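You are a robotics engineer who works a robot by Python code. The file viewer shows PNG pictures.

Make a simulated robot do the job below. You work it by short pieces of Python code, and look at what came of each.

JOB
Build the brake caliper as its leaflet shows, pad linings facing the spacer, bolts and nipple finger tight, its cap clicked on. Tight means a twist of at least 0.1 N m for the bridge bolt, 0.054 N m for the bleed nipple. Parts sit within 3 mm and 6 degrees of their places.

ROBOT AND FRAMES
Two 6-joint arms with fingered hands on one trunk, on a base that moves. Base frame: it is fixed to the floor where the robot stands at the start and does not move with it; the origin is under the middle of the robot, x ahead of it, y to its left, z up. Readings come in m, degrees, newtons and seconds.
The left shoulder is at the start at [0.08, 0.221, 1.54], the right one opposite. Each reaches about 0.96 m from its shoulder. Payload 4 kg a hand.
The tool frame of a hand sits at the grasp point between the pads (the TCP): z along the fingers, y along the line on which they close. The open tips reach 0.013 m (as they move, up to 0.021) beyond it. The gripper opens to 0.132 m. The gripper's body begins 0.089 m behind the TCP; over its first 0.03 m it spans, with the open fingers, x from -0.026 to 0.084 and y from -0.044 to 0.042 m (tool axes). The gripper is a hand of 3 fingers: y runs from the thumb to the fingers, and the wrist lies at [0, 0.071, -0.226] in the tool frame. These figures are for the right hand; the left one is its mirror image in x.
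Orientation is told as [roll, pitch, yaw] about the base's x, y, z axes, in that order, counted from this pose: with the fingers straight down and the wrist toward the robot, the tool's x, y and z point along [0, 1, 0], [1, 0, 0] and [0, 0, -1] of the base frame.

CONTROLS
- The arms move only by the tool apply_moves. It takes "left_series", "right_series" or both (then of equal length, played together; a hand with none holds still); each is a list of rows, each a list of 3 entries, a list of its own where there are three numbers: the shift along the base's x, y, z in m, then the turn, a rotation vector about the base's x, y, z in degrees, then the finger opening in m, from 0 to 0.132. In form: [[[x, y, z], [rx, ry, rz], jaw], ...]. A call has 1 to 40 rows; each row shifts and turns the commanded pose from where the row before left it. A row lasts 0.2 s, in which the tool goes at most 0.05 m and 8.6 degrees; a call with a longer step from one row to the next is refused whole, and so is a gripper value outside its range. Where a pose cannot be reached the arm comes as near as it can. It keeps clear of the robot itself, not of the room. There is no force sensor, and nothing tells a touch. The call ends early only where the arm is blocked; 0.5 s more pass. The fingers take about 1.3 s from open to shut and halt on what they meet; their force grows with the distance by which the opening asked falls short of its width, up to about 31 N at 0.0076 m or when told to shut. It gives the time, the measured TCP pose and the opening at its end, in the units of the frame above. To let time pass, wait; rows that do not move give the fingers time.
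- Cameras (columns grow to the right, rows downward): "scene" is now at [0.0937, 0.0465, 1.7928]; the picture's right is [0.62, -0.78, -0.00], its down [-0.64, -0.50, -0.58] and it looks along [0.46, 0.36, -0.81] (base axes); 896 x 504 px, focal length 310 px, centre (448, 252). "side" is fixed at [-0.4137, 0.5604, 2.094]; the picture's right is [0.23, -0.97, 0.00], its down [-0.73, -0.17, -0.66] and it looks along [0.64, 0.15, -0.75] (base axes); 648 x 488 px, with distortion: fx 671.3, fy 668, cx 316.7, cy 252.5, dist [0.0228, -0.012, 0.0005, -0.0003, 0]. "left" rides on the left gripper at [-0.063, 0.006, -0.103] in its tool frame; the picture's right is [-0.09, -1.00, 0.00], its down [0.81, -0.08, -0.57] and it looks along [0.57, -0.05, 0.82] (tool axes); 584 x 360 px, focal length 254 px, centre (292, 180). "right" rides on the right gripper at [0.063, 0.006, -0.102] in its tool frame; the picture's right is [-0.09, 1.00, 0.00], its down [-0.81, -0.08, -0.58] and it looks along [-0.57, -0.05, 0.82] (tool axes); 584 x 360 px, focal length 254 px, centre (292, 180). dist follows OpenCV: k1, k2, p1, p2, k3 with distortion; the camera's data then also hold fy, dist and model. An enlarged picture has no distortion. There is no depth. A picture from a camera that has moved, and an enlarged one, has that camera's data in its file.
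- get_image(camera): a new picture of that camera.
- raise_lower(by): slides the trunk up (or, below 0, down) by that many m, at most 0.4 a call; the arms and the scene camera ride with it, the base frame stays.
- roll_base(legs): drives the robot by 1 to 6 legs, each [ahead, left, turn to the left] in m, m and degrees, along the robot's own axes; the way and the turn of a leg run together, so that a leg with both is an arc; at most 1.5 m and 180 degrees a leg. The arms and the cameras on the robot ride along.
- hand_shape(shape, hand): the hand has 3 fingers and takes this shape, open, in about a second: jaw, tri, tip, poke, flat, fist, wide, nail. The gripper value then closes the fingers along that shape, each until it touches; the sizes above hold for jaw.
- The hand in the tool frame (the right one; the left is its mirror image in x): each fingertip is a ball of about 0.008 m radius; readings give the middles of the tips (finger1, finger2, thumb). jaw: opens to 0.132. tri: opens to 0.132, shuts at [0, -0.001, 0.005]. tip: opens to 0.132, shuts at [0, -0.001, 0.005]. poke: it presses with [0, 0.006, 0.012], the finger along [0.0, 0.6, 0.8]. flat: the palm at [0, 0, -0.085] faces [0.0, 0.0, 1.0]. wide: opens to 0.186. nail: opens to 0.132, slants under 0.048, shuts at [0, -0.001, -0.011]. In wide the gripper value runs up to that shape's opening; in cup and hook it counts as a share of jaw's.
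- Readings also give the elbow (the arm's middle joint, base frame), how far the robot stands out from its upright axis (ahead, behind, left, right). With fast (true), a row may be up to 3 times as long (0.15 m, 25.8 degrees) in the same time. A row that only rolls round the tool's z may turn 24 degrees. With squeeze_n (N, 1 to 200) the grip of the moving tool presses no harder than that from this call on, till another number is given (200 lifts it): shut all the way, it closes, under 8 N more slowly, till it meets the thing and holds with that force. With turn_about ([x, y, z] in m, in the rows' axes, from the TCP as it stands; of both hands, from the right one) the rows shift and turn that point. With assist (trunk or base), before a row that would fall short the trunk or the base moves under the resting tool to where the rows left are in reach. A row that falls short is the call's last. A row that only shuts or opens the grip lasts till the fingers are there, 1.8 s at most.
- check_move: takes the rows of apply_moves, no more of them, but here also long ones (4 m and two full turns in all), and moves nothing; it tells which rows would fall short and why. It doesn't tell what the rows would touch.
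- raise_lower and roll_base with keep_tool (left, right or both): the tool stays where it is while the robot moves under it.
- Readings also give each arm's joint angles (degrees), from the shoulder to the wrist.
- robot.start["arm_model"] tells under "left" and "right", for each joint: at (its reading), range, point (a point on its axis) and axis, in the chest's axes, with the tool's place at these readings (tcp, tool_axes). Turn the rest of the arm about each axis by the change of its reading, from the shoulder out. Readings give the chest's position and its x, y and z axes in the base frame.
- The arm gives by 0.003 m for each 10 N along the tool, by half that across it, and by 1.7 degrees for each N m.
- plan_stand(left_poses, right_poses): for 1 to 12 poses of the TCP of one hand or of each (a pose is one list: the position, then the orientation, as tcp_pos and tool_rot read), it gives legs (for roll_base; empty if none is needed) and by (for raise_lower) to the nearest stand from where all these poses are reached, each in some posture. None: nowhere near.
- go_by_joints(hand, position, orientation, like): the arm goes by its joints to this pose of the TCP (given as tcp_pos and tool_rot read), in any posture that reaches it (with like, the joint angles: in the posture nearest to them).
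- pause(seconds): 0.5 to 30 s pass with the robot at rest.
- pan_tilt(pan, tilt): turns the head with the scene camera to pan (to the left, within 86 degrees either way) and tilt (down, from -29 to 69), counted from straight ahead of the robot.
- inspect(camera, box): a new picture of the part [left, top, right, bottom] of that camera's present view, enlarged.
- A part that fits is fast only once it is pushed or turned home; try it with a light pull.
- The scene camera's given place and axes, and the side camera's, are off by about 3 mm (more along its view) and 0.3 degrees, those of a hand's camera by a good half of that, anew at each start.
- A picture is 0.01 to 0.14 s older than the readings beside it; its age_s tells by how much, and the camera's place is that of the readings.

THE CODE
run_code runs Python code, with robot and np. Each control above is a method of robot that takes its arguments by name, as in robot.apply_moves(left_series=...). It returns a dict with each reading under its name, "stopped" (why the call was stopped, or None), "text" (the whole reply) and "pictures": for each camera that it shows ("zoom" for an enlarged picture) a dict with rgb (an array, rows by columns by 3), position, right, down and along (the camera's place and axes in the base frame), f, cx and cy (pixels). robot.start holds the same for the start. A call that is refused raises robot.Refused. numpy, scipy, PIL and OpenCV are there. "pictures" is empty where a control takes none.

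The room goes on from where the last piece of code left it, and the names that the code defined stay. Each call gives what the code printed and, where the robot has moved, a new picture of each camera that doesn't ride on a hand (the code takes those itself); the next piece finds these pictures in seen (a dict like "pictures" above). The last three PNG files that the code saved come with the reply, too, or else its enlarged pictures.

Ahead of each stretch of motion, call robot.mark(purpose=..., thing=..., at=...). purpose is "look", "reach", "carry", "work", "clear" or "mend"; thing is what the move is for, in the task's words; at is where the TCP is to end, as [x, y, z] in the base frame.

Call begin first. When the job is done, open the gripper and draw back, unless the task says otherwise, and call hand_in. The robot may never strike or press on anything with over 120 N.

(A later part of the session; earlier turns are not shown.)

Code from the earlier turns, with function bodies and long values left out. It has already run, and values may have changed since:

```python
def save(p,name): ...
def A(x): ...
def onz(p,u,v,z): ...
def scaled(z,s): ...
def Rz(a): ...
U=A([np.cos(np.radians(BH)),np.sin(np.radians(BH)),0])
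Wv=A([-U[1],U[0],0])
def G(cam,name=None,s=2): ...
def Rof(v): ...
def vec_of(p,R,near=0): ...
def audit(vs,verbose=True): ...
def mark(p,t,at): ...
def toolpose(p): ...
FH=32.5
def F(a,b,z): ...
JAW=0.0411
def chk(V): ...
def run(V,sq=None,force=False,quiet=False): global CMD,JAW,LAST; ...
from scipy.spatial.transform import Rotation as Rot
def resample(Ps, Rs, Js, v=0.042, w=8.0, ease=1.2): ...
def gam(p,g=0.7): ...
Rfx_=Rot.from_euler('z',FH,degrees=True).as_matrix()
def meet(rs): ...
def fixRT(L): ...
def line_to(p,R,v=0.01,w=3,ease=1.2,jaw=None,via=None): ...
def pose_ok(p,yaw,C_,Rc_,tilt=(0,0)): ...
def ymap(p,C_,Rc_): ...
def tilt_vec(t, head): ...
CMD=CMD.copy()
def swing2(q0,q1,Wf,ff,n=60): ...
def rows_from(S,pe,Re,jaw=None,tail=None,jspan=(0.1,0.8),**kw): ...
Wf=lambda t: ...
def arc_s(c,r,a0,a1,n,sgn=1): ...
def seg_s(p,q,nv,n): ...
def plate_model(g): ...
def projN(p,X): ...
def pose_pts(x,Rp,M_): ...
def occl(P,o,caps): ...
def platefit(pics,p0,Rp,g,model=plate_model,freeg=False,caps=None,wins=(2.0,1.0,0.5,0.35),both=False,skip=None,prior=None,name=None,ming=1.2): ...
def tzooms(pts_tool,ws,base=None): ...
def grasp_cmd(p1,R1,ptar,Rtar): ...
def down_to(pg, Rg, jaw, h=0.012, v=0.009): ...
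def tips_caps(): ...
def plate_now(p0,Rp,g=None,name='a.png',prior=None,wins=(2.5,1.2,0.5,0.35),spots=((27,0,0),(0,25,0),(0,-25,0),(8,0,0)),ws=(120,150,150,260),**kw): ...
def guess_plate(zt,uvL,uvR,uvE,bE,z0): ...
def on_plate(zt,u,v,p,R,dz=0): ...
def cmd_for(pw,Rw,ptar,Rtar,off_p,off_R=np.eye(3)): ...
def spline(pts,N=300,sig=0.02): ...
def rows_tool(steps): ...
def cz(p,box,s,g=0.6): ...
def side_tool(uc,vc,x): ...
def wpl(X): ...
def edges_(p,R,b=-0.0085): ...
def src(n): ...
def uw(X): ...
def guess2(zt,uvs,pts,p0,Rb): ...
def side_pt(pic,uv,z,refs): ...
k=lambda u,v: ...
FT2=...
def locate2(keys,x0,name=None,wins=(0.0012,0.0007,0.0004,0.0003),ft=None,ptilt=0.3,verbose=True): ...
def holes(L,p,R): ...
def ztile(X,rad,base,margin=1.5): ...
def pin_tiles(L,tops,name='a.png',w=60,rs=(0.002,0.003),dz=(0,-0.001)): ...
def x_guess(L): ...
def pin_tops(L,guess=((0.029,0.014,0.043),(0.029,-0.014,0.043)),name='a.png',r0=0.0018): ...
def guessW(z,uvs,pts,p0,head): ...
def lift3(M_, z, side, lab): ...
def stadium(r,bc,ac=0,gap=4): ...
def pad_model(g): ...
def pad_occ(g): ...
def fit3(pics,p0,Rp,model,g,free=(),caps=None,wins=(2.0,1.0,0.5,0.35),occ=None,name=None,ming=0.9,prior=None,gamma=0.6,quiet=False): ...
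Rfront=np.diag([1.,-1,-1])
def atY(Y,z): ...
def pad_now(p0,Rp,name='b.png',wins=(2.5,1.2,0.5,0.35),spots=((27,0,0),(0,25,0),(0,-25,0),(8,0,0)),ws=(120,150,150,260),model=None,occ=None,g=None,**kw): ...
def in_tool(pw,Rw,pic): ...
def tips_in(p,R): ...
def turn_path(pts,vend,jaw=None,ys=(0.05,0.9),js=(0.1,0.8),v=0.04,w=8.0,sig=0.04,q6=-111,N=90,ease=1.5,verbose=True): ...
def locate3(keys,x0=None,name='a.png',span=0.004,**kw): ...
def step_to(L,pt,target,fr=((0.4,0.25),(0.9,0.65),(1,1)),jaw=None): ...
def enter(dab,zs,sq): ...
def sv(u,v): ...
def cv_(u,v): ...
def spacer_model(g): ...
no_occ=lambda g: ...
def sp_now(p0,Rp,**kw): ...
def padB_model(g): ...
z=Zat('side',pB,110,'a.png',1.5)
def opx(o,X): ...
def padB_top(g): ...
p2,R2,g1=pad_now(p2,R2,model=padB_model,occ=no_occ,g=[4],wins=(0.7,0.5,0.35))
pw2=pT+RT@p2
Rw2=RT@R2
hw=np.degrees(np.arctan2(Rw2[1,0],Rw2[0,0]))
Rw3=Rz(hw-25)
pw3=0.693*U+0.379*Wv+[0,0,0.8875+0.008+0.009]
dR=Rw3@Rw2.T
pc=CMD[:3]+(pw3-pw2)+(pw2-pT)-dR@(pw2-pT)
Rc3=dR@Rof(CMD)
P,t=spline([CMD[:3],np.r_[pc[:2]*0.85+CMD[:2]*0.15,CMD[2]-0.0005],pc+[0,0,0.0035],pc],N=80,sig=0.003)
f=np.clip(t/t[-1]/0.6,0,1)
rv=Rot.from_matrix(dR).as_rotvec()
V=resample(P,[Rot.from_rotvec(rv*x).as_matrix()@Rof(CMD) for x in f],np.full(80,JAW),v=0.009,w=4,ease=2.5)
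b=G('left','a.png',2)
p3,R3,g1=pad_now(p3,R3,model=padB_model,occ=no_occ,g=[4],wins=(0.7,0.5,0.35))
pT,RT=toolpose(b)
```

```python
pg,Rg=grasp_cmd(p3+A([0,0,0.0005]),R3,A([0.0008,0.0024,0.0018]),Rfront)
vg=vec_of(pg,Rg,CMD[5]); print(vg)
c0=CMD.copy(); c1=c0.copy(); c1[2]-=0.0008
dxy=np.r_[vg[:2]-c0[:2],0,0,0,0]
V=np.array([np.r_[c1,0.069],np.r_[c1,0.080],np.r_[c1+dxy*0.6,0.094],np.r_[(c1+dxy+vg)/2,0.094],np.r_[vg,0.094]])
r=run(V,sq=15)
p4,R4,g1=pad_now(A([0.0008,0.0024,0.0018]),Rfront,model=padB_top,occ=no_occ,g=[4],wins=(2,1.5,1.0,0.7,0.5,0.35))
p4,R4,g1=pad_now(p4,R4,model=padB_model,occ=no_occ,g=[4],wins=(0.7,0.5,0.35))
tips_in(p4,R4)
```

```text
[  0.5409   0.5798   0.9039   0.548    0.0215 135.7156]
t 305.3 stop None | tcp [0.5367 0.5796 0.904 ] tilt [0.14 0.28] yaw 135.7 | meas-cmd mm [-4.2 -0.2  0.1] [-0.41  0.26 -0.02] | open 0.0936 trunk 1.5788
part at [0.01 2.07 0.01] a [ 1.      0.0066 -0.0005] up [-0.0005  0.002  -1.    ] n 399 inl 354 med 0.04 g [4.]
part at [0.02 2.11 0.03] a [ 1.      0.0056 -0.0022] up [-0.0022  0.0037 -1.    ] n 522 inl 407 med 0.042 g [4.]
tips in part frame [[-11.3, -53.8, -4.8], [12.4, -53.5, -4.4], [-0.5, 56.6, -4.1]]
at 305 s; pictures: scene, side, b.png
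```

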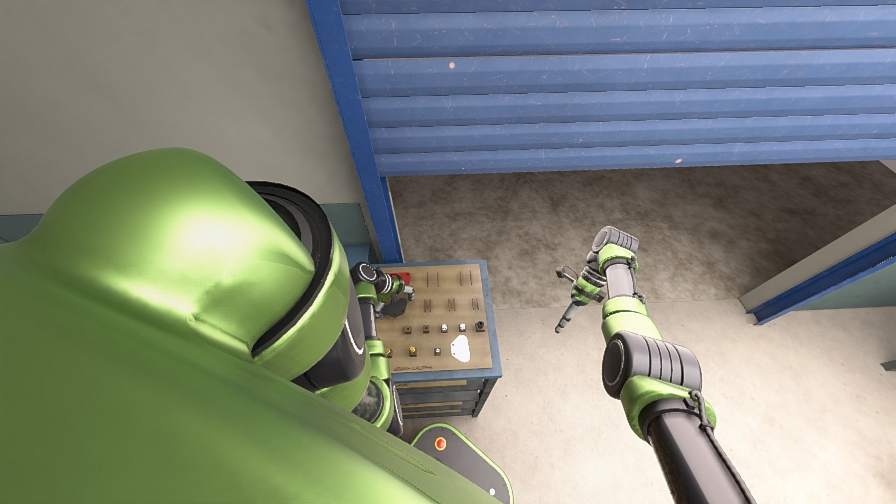

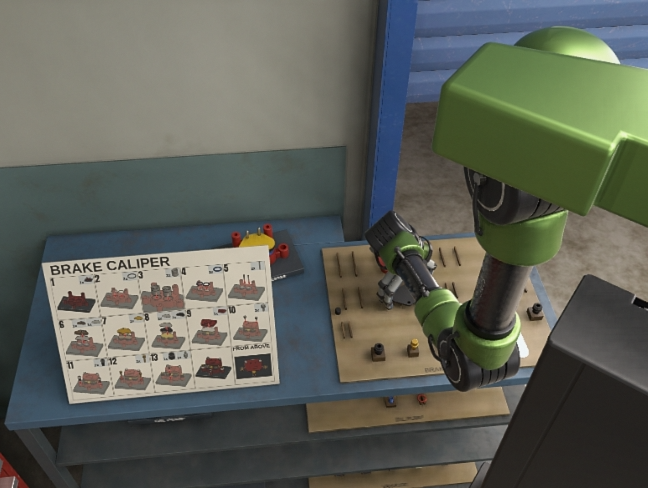

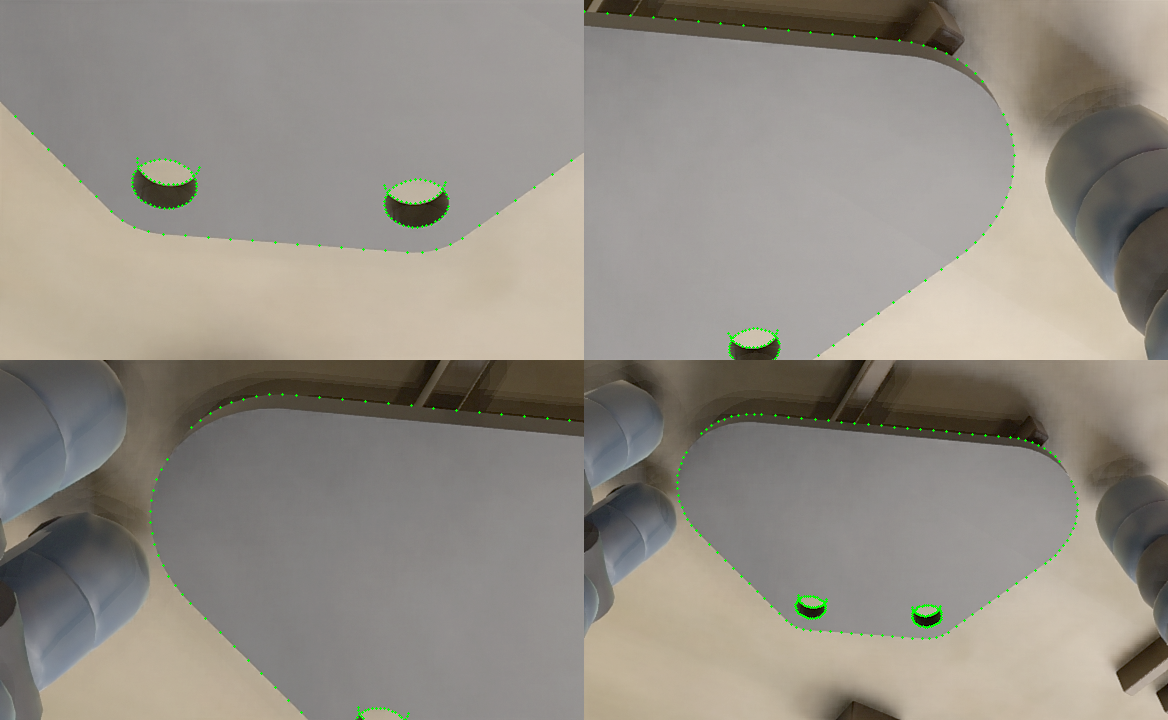

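```python
V=rows_tool([(-0.4,0,-1.5,0.086),(-0.5,0,-2.0,0.079),(-0.5,0,-2.0,0.069)])
r=run(V,sq=15)
p5,R5,g1=pad_now(p4+A([0.0005,0,0.002]),R4,model=padB_top,occ=no_occ,g=[4],wins=(1.5,1.0,0.7,0.5,0.35))
p5,R5,g1=pad_now(p5,R5,model=padB_model,occ=no_occ,g=[4],wins=(0.7,0.5,0.35))
tips_in(p5,R5)
```

```text
t 306.8 stop None | tcp [0.5377 0.5803 0.9066] tilt [0.21 0.21] yaw 135.7 | meas-cmd mm [-3.5  0.1  0.7] [-0.34  0.19 -0.02] | open 0.0739 trunk 1.5788
part at [0.4  3.26 2.2 ] a [ 1.      0.0077 -0.0026] up [-0.0027  0.0044 -1.    ] n 360 inl 333 med 0.043 g [4.]
part at [0.44 3.3  2.29] a [ 1.      0.0064 -0.0058] up [-0.0058  0.0055 -1.    ] n 467 inl 346 med 0.052 g [4.]
tips in part frame [[-12.4, -43.8, -2.9], [11.7, -44.7, -2.9], [-0.1, 46.8, -1.9]]
at 307 s; pictures: scene, side, b.png
```

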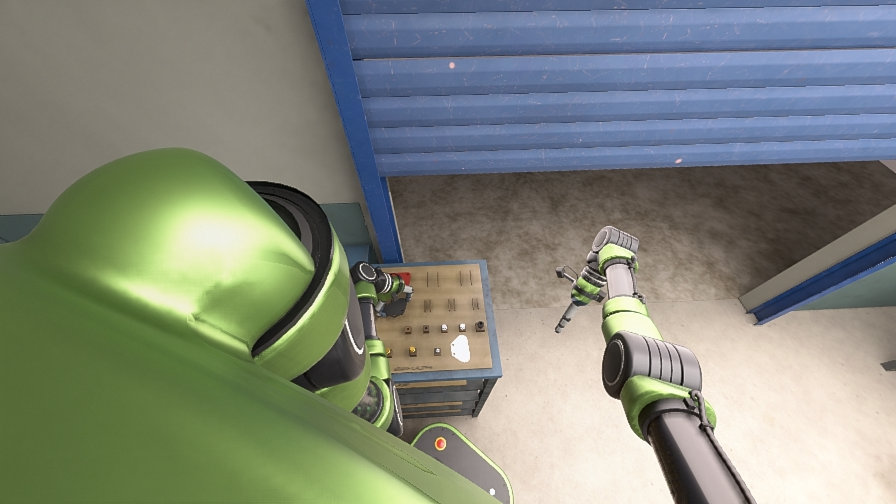

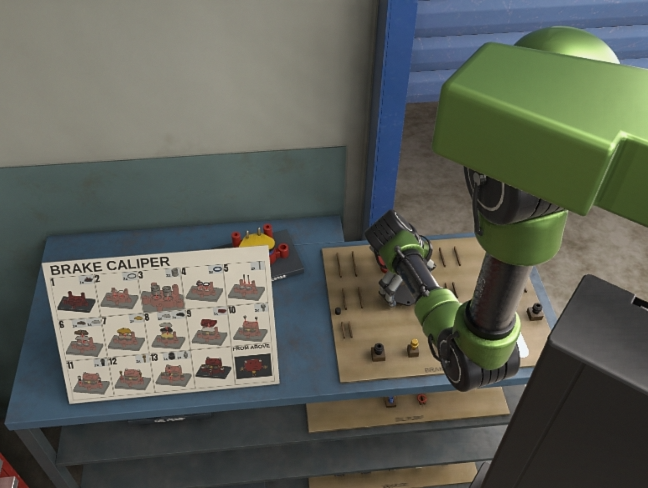

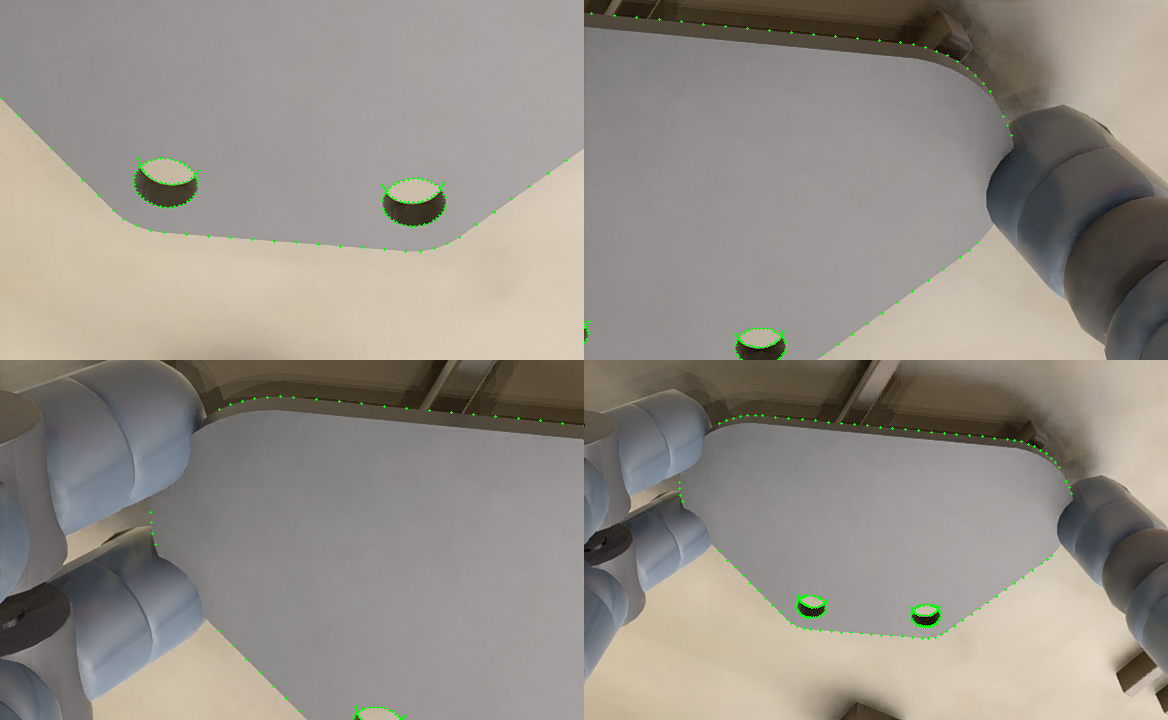

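```python
pwT=F(0.0038,-0.003,0.0613); RwT=Rz(FH+2)
pc,Rc3=cmd_for(pwT,RwT,p5,R5,A([-0.0037,0.0015,0.0015])); vT=vec_of(pc,Rc3,-57); print(vT)
mark('carry','pad',F(0,0,0.0313+0.0023))
V=np.array([np.r_[CMD[:3]+[0,0,z/1000],CMD[3:],JAW] for z in (2,6,12,20,27,31)])
r=run(V,sq=15)
p6,R6,g1=pad_now(p5,R5,model=padB_top,occ=no_occ,g=[4],wins=(1.5,1.0,0.7,0.5,0.35))
tips_in(p6,R6)
V=turn_path([A([0.53,0.64,0.985]),A([0.53,0.76,1.01]),A([0.545,0.87,1.02])],vT,ys=(0.05,0.92),v=0.025,w=7)
print(V[::4].round(3)); print(chk(V))
```

```text
[  0.5571   0.9311   0.991   -0.4512   0.0924 -55.135 ]
t 308.6 stop None | tcp [0.5372 0.5818 0.9382] tilt [0.14 0.14] yaw 135.7 | meas-cmd mm [-4.   1.6  1.3] [-0.41  0.12 -0.02] | open 0.0735 trunk 1.5788
part at [0.46 3.21 2.29] a [0.9999 0.0066 0.0145] up [ 0.0144  0.006  -0.9999] n 356 inl 306 med 0.041 g [4.]
tips in part frame [[-12.3, -43.9, -3.1], [11.8, -44.8, -2.7], [-0.1, 46.7, -1.9]]
rows 34 max lean 31.5 q6 min -110.3 max joint step [3. 4. 0. 8. 5. 5. 7.] {'joint': (4.745, 16), 'elbow': (53.073, 33), 'leaf': (0.075, 24), 'camleaf': (0.084, 31), 'post': (0.08, 26), 'wall': (0.053, 33)}
[[  0.54    0.586   0.942   0.609  -0.134 135.716   0.069]
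 [  0.533   0.625   0.972   4.788  -8.37  113.093   0.069]
 [  0.53    0.66    0.989  12.745 -19.676  90.1     0.069]
 [  0.53    0.703   0.998  18.581 -24.039  64.746   0.069]
 [  0.53    0.748   1.007  21.105 -23.311  38.513   0.069]
 [  0.535   0.793   1.013  21.493 -20.934  12.145   0.069]
 [  0.54    0.835   1.017  15.895 -14.084 -12.912   0.069]
 [  0.546   0.873   1.015   4.825  -4.121 -35.382   0.069]
 [  0.556   0.924   0.994  -0.432   0.078 -55.135   0.069]]
ok
at 309 s; pictures: scene, side, b.png
```

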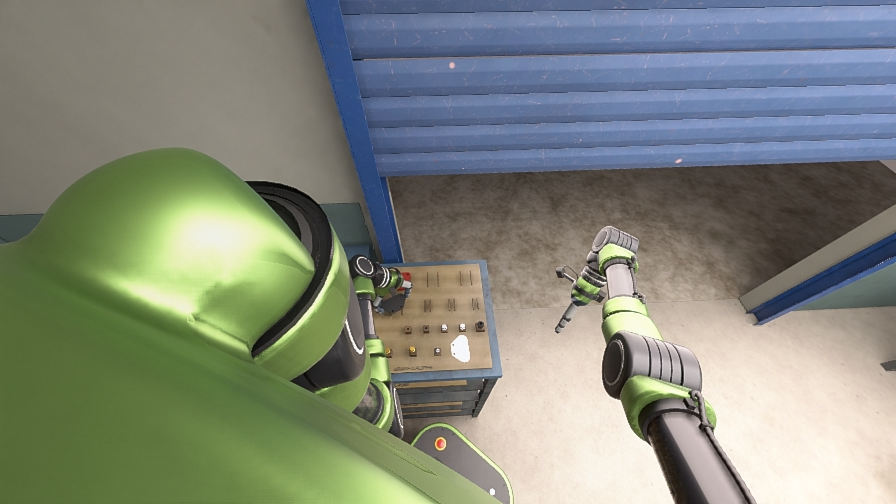

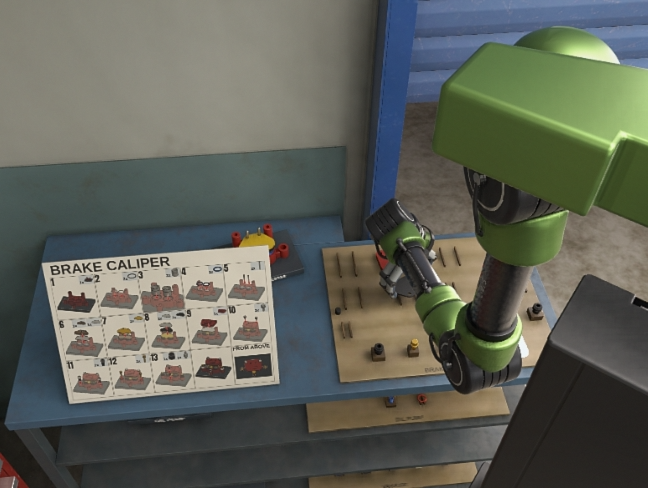

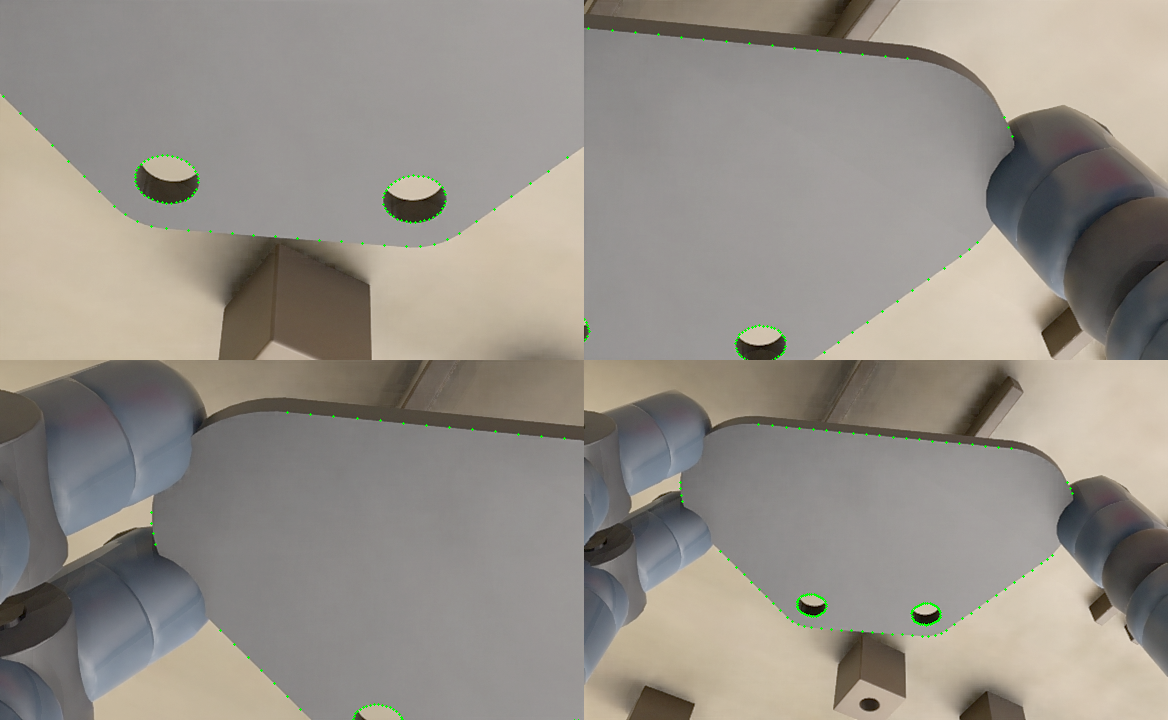

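```python
pc,Rc3=cmd_for(pwT,RwT,p6,R6,A([-0.0037,0.0015,0.0015])); vT=vec_of(pc+[0,0,0.002],Rc3,-57)
V=turn_path([A([0.53,0.64,0.985]),A([0.53,0.76,1.01]),A([0.545,0.87,1.02])],vT,ys=(0.05,0.92),v=0.025,w=7)
r=run(V,sq=15)
b=G('left','a.png',2)
p7,R7,g1=pad_now(p6,R6,model=padB_top,occ=no_occ,g=[4],wins=(2,1.5,1.0,0.7,0.5,0.35))
tips_in(p7,R7)
```

```text
rows 33 max lean 31.4 q6 min -109.6 max joint step [3. 4. 0. 8. 5. 5. 7.] {'joint': (5.357, 16), 'elbow': (55.241, 32), 'leaf': (0.075, 23), 'camleaf': (0.082, 30), 'post': (0.081, 25), 'wall': (0.057, 32)}
t 315.7 stop None | tcp [0.5522 0.9321 0.9933] tilt [ 0.47 -1.02] yaw -55.1 | meas-cmd mm [-4.9  1.1  0.3] [ 0.27 -0.14  0.02] | open 0.0734 trunk 1.5784
part at [-0.85  3.56  2.6 ] a [ 0.9996  0.0025 -0.029 ] up [-0.0291  0.017  -0.9994] n 286 inl 153 med 0.108 g [4.]
tips in part frame [[-10.8, -42.8, -2.4], [12.8, -44.6, -2.4], [1.3, 47.0, -2.1]]
at 316 s; pictures: scene, side, a.png, b.png
```

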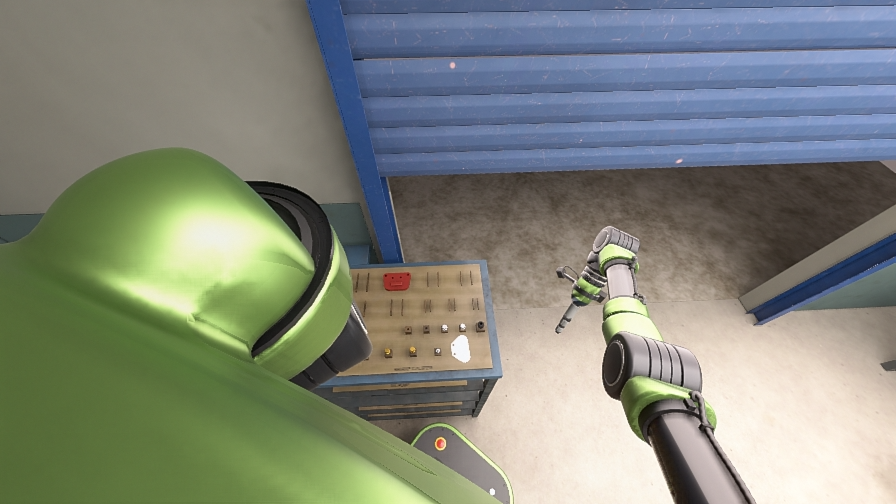

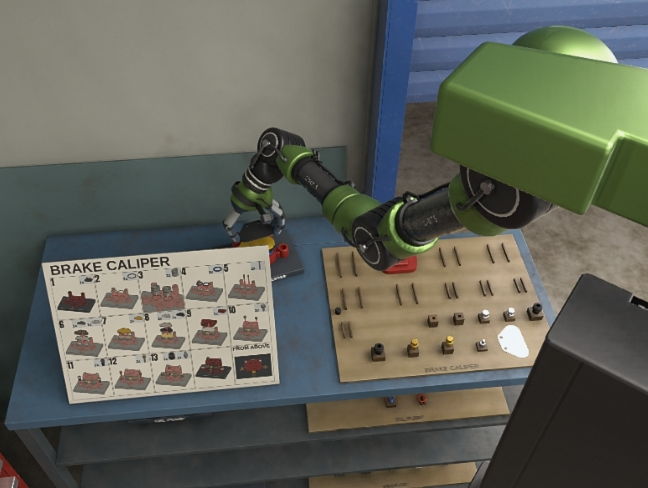

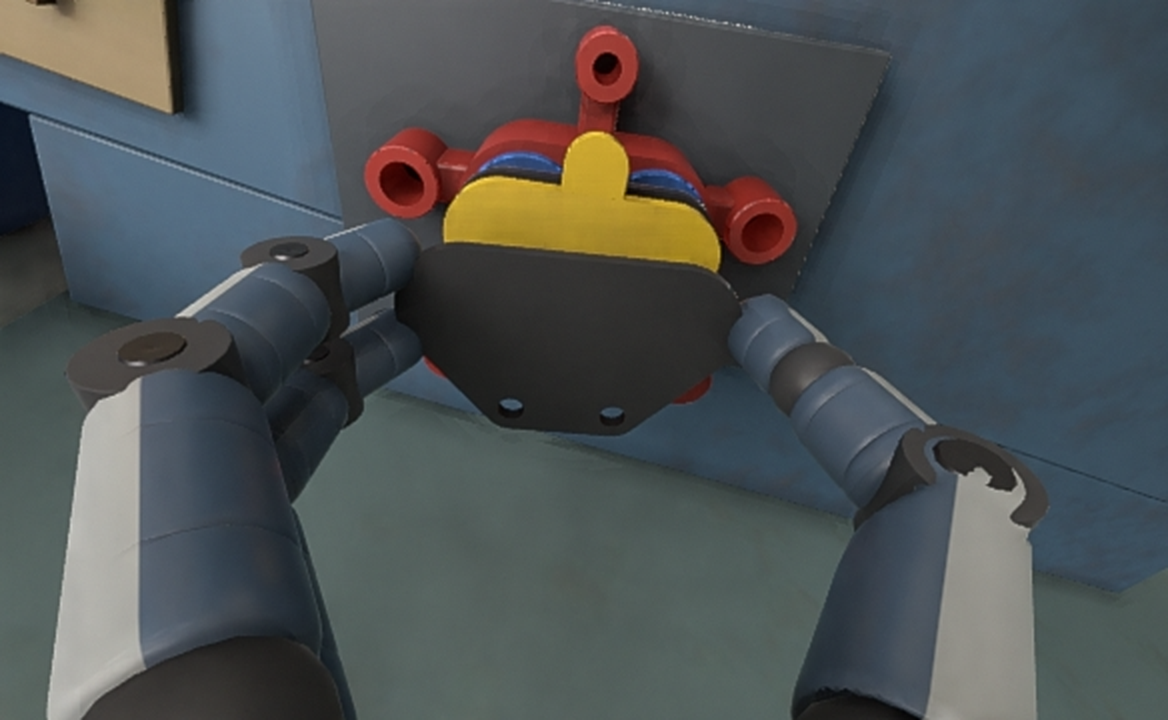

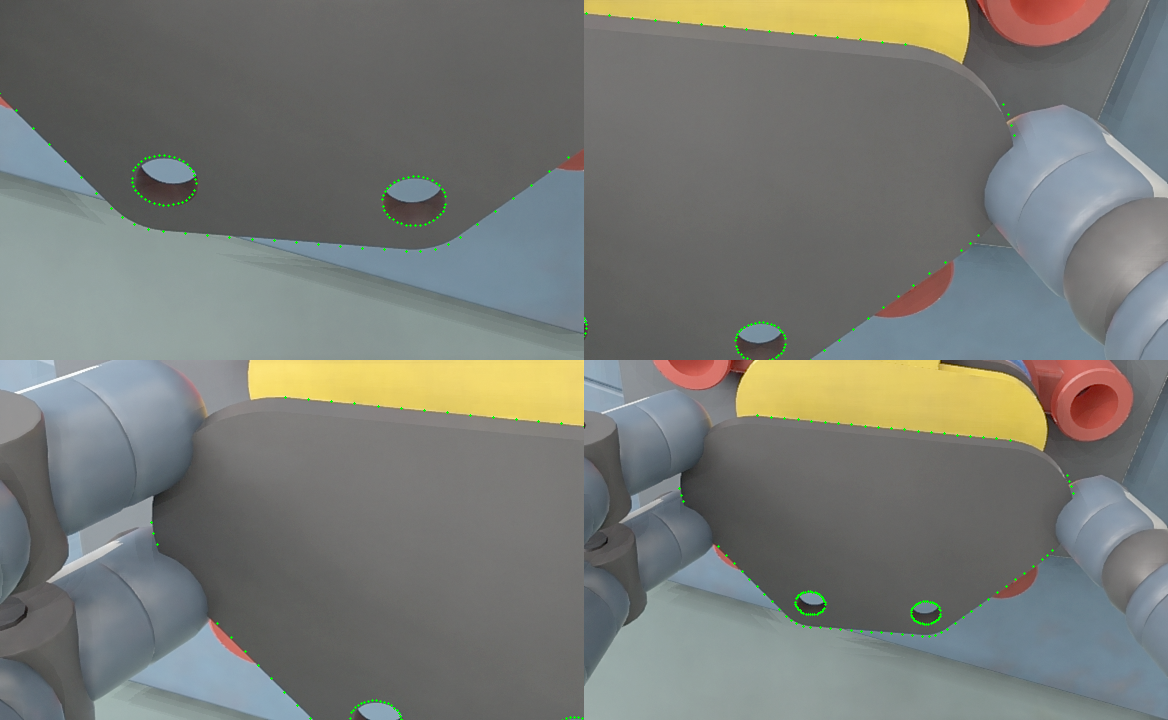

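```python
p7,R7,g1=pad_now(p6,R6,model=padB_model,occ=no_occ,g=[4],wins=(1.0,0.7,0.5,0.35))
tips_in(p7,R7)
keys=['nip','earL','earR','nipO','earLO','earRO']
print(list(FT2.keys()))
L=locate3([k for k in keys if k in FT2],None,name='a.png')
holes(L,p7,R7)
```

```text
part at [0.56 3.19 2.63] a [0.9998 0.009  0.0186] up [ 0.0186  0.0027 -0.9998] n 478 inl 382 med 0.063 g [4.]
tips in part frame [[-11.8, -43.2, -3.5], [11.8, -44.8, -2.4], [-0.4, 46.7, -1.4]]
['nip', 'postL', 'postR', 'earL', 'earR', 'nipO', 'postLO', 'postRO', 'earLO', 'earRO']
fix [ 0.551   0.9322  0.9282 -0.2215 -0.1085 32.342 ] 
 tool in fixture mm [ 2.15 -0.36 64.47] [  0.01  -1.24 -87.46] {'nip': (120, 120, 4.36), 'earL': (119, 120, 7.35), 'earR': (120, 120, 7.35), 'nipO': (119, 120, np.float64(8.89)), 'earLO': (88, 99, np.float64(11.43)), 'earRO': (91, 104, np.float64(11.39))}
hole in fixture [31.39 11.5  61.97]
hole in fixture [ 32.38 -16.48  61.91]
origin [ 2.91 -3.52 61.86] yaw 2.02 up [-0.0029 -0.0022  1.    ]
at 316 s; pictures: b.png, a.png
```

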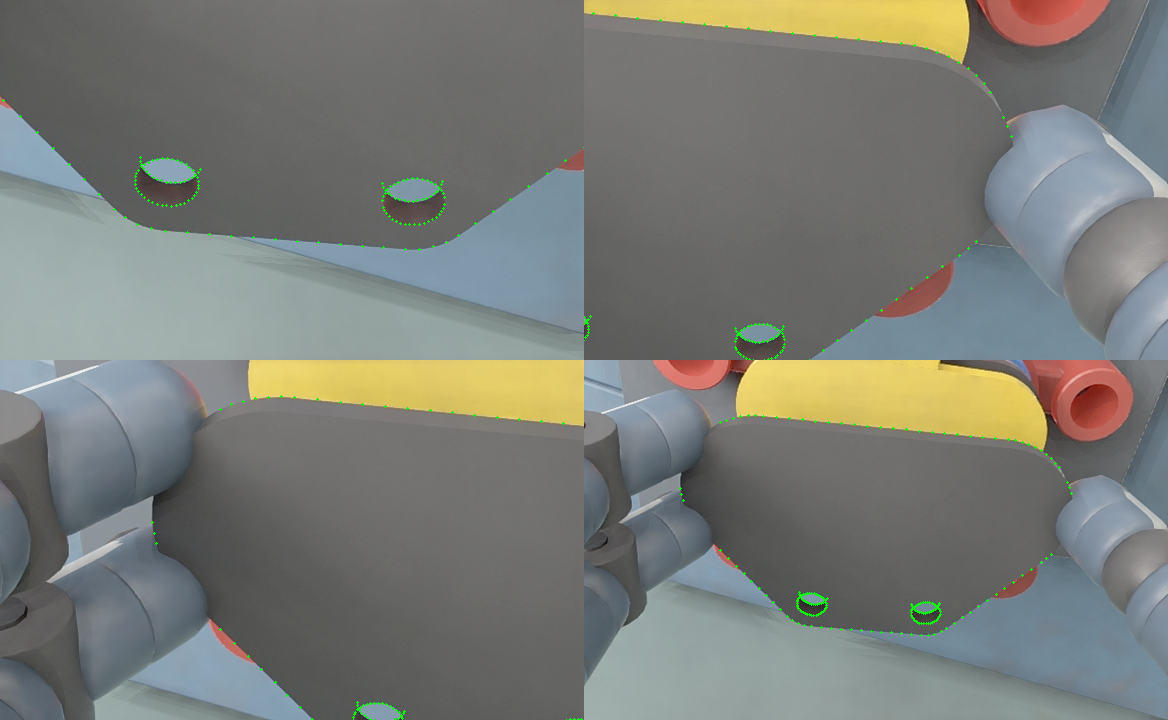

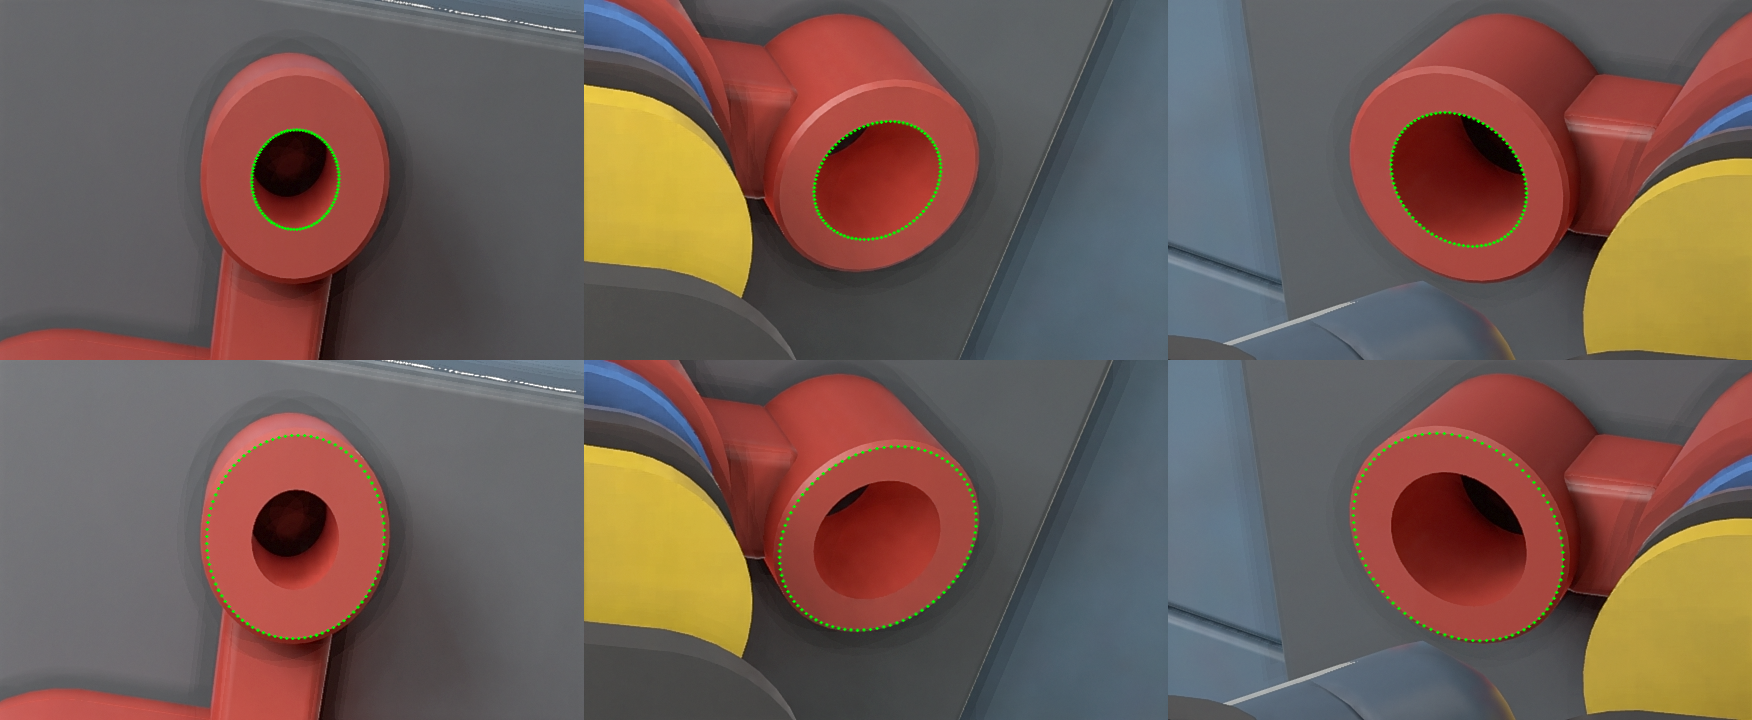

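```python
ph_=p7+R7@A([0.029,0,0])
V=step_to(L,ph_,[0.0328,-0.002,0.0492])
r=run(V,sq=15)
p8,R8,g1=pad_now(p7,R7,model=padB_model,occ=no_occ,g=[4],wins=(1.0,0.7,0.5,0.35))
L=locate3(['nip','earL','earR','nipO','earLO','earRO'],x_guess(L),name='a.png')
holes(L,p8,R8)
```

```text
shift [  0.5    0.91 -12.74]
t 316.8 stop None | tcp [0.5543 0.9325 0.9804] tilt [ 0.41 -0.93] yaw -55.1 | meas-cmd mm [-3.3  0.6  0.2] [ 0.22 -0.06  0.02] | open 0.0734 trunk 1.5784
part at [0.53 3.24 2.57] a [0.9998 0.0074 0.0194] up [ 0.0194  0.0055 -0.9998] n 482 inl 375 med 0.061 g [4.]
fix [ 0.5513  0.9299  0.9288 -0.1935 -0.1633 32.2949] 
 tool in fixture mm [ 4.    0.07 51.45] [  0.05  -1.03 -87.46] {'nip': (116, 119, 4.36), 'earL': (119, 120, 7.35), 'earR': (120, 120, 7.35), 'nipO': (119, 119, np.float64(8.89)), 'earLO': (85, 103, np.float64(11.41)), 'earRO': (74, 92, np.float64(11.39))}
hole in fixture [33.18 11.92 48.93]
hole in fixture [ 34.21 -16.06  48.77]
origin [ 4.72 -3.14 48.89] yaw 2.12 up [ 0.0016 -0.0055  1.    ]
at 317 s; pictures: scene, side, b.png, a.png
```

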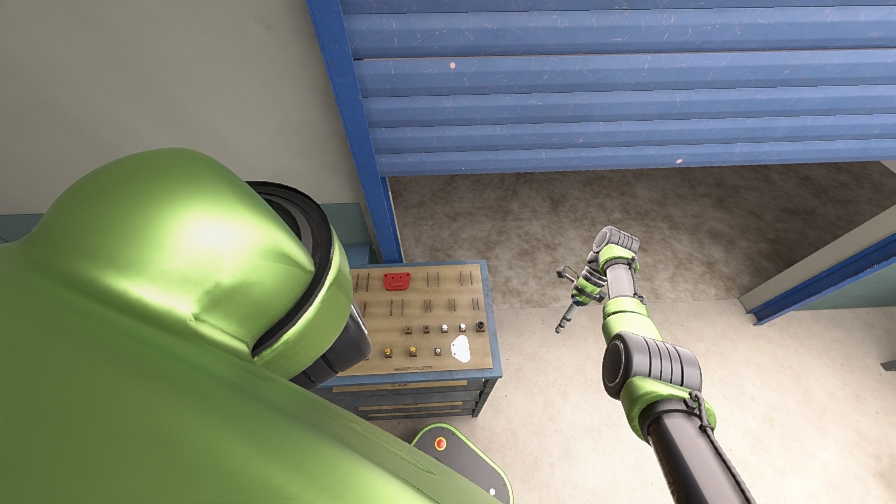

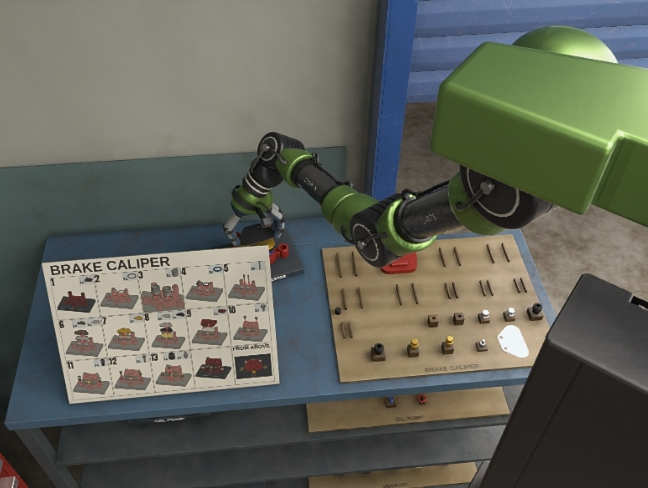

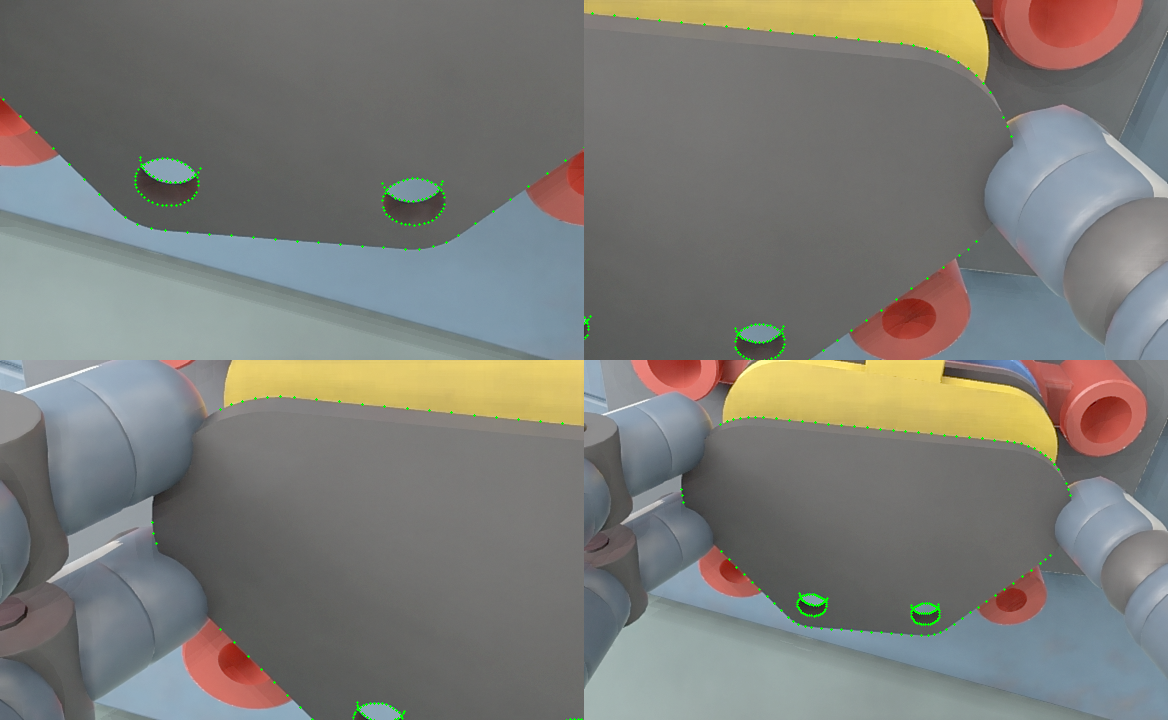

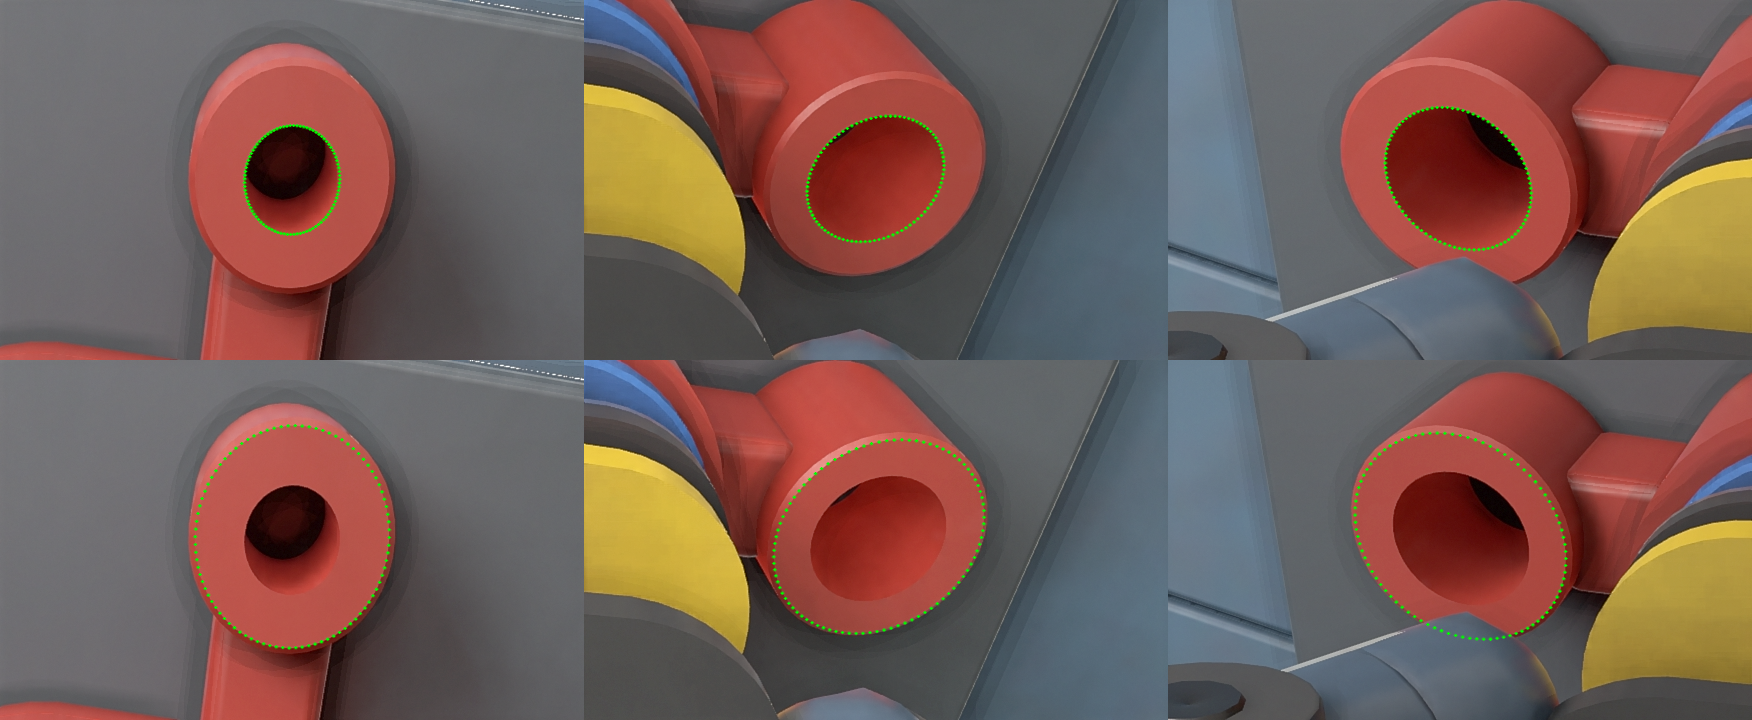

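```python
r=enter((-0.9,0.05),[0.2,0.6,1.3,2.1,3.0,4.0,5.0],15)
p9,R9,g1=pad_now(p8,R8,model=padB_model,occ=no_occ,g=[4],wins=(1.0,0.7,0.5,0.35))
L=locate3(['nip','earL','earR','nipO','earLO','earRO'],x_guess(L),name=None)
holes(L,p9,R9)
zt=tzooms([p9+R9@A([0.029,0,0])],[100])[0]; save(scaled(gam(zt,0.6),2),'a.png')
```

```text
t 318.5 stop None | tcp [0.5523 0.9341 0.9763] tilt [ 0.41 -0.93] yaw -55.1 | meas-cmd mm [-4.5  2.7  1.1] [ 0.22 -0.06  0.02] | open 0.0734 trunk 1.5784
part at [0.48 3.28 2.5 ] a [0.9998 0.0061 0.0176] up [ 0.0175  0.007  -0.9998] n 435 inl 336 med 0.053 g [4.]
fix [ 0.552   0.9312  0.929  -0.0974 -0.1138 32.2971] 
 tool in fixture mm [ 3.34  0.13 46.15] [  0.07  -1.05 -87.48] {'nip': (117, 117, 4.36), 'earL': (120, 120, 7.35), 'earR': (103, 111, 7.35), 'nipO': (119, 119, np.float64(8.89)), 'earLO': (81, 99, np.float64(11.41)), 'earRO': (66, 85, np.float64(11.39))}
hole in fixture [32.45 11.96 43.79]
hole in fixture [ 33.51 -16.02  43.58]
origin [ 4.   -3.13 43.66] yaw 2.17 up [-0.0006 -0.0074  1.    ]
at 318 s; pictures: scene, side, b.png, a.png
```

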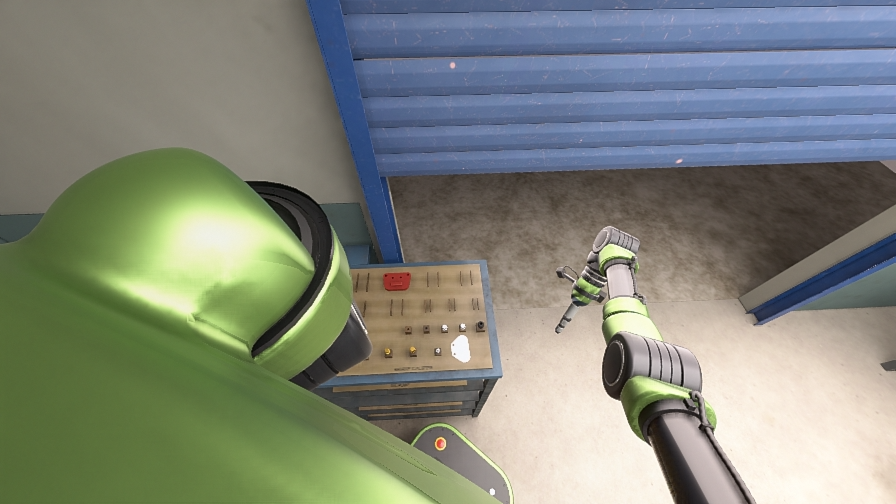

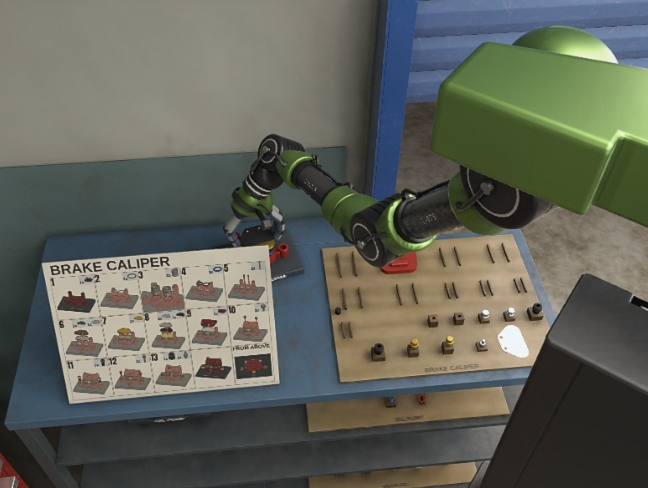

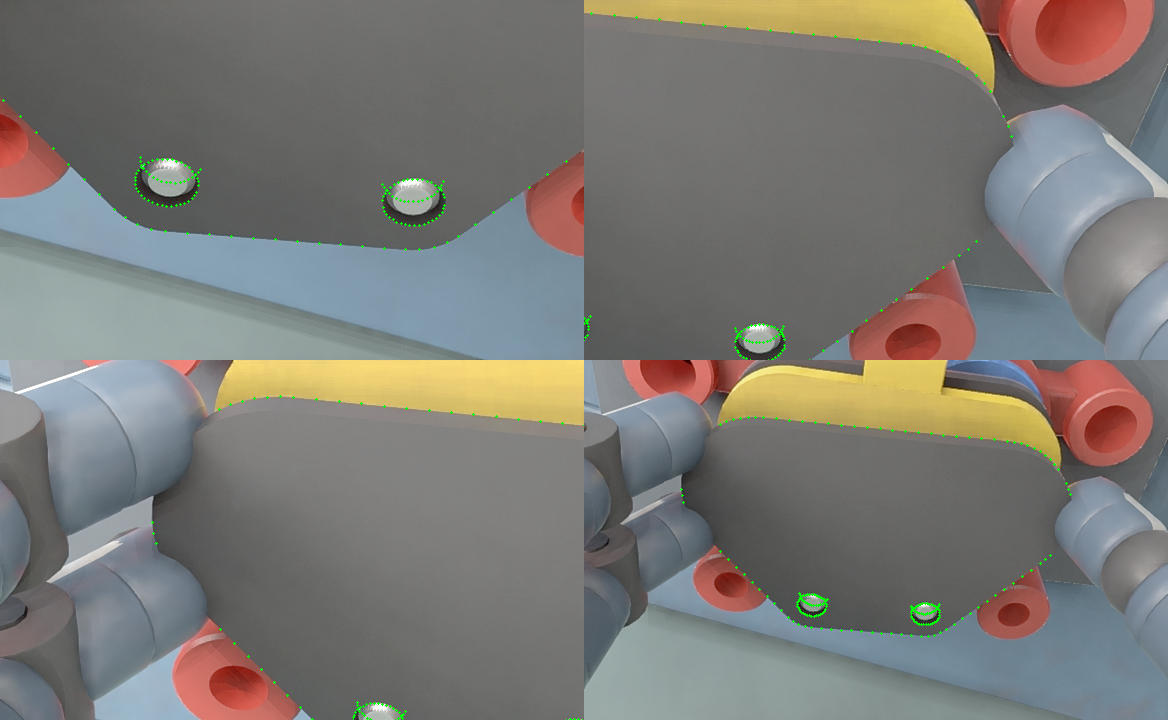

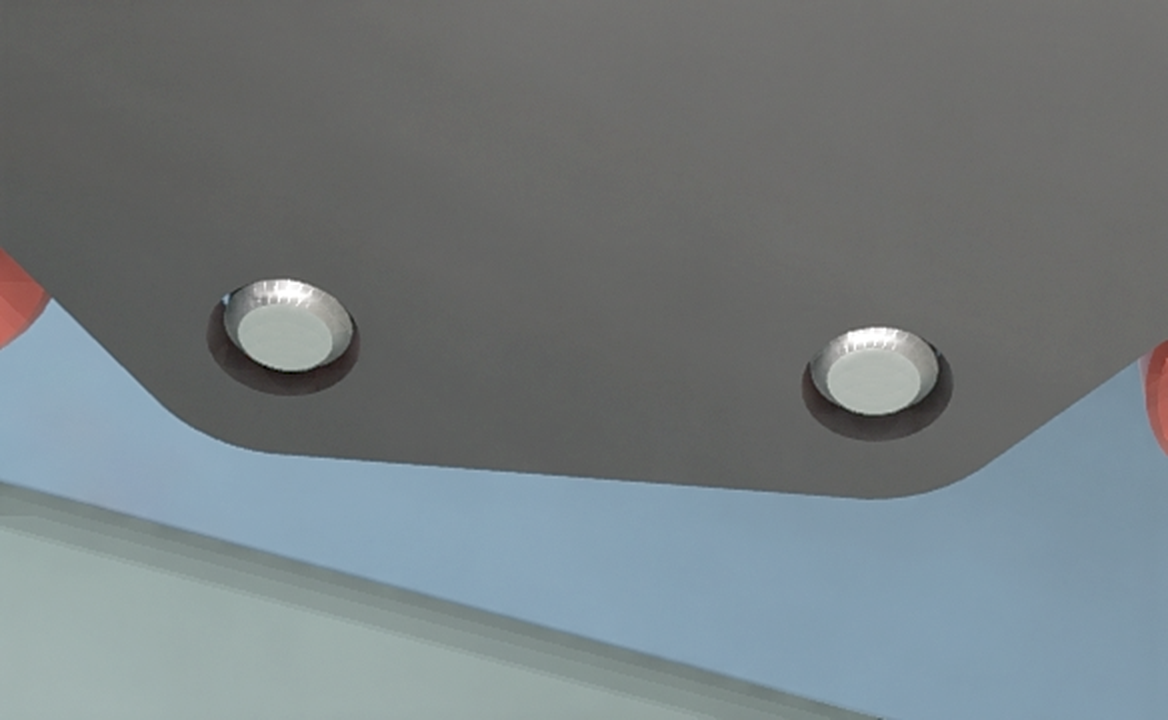

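```python
def move_part(L,p,R,target,yaw=0,fr=((0.3,0.1),(0.7,0.25),(1,0.45),(1,0.75),(1,1)),level=True):
    Rf=L['R']@R; dRf=Rz(yaw)@Rf.T
    if not level: dRf=Rz(yaw-np.degrees(np.arctan2(Rf[1,0],Rf[0,0])))
    o=L['p']; o2=A(target)-dRf@L['R']@p
    d=Rfx_@(o2-o); rv=Rot.from_matrix(Rfx_@dRf@Rfx_.T).as_rotvec(); print('shift',(d*1000).round(2),'turn',np.degrees(rv).round(2))
    return np.array([np.r_[vec_of(CMD[:3]+d*A([f1,f1,f2]),Rot.from_rotvec(rv*f1).as_matrix()@Rof(CMD),CMD[5]),JAW] for f1,f2 in fr])
V=move_part(L,p9,R9,[-0.0002,0.0002,0.0350],fr=((0.15,0.1),(0.4,0.25),(0.7,0.4),(0.95,0.6),(1,0.85),(1,1)))
r=run(V,sq=15)
p9,R9,g1=pad_now(p9,R9,model=padB_model,occ=no_occ,g=[4],wins=(1.0,0.7,0.5,0.35))
L=locate3(['nip','earL','nipO','earLO','postL','postR'],x_guess(L),name='a.png')
holes(L,p9,R9)
```

```text
shift [-5.25  0.65 -8.68] turn [-0.38 -0.19 -2.17]
t 320.4 stop None | tcp [0.548  0.9325 0.967 ] tilt [-0.16 -1.41] yaw -57.09 | meas-cmd mm [-3.5  0.4  0.5] [ 0.07 -0.34  0.19] | open 0.0734 trunk 1.5784
part at [0.47 3.23 2.45] a [0.9997 0.0072 0.0231] up [ 0.0231  0.0049 -0.9997] n 421 inl 290 med 0.061 g [4.]
fix [ 0.5503  0.9307  0.9291 -0.2328 -0.1382 32.3378] 
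 tool in fixture mm [-0.84  2.54 37.52] [ -0.71  -0.98 -89.61] {'nip': (116, 119, 4.36), 'earL': (117, 120, 7.35), 'nipO': (119, 119, np.float64(8.9)), 'earLO': (73, 98, np.float64(11.41)), 'postL': (120, 120, 4.35), 'postR': (120, 120, 4.35)}
hole in fixture [28.7  13.26 34.83]
hole in fixture [ 28.69 -14.74  35.05]
origin [-0.3  -0.72 35.12] yaw -0.03 up [0.0061 0.0077 1.    ]
at 320 s; pictures: scene, side, b.png, a.png
```

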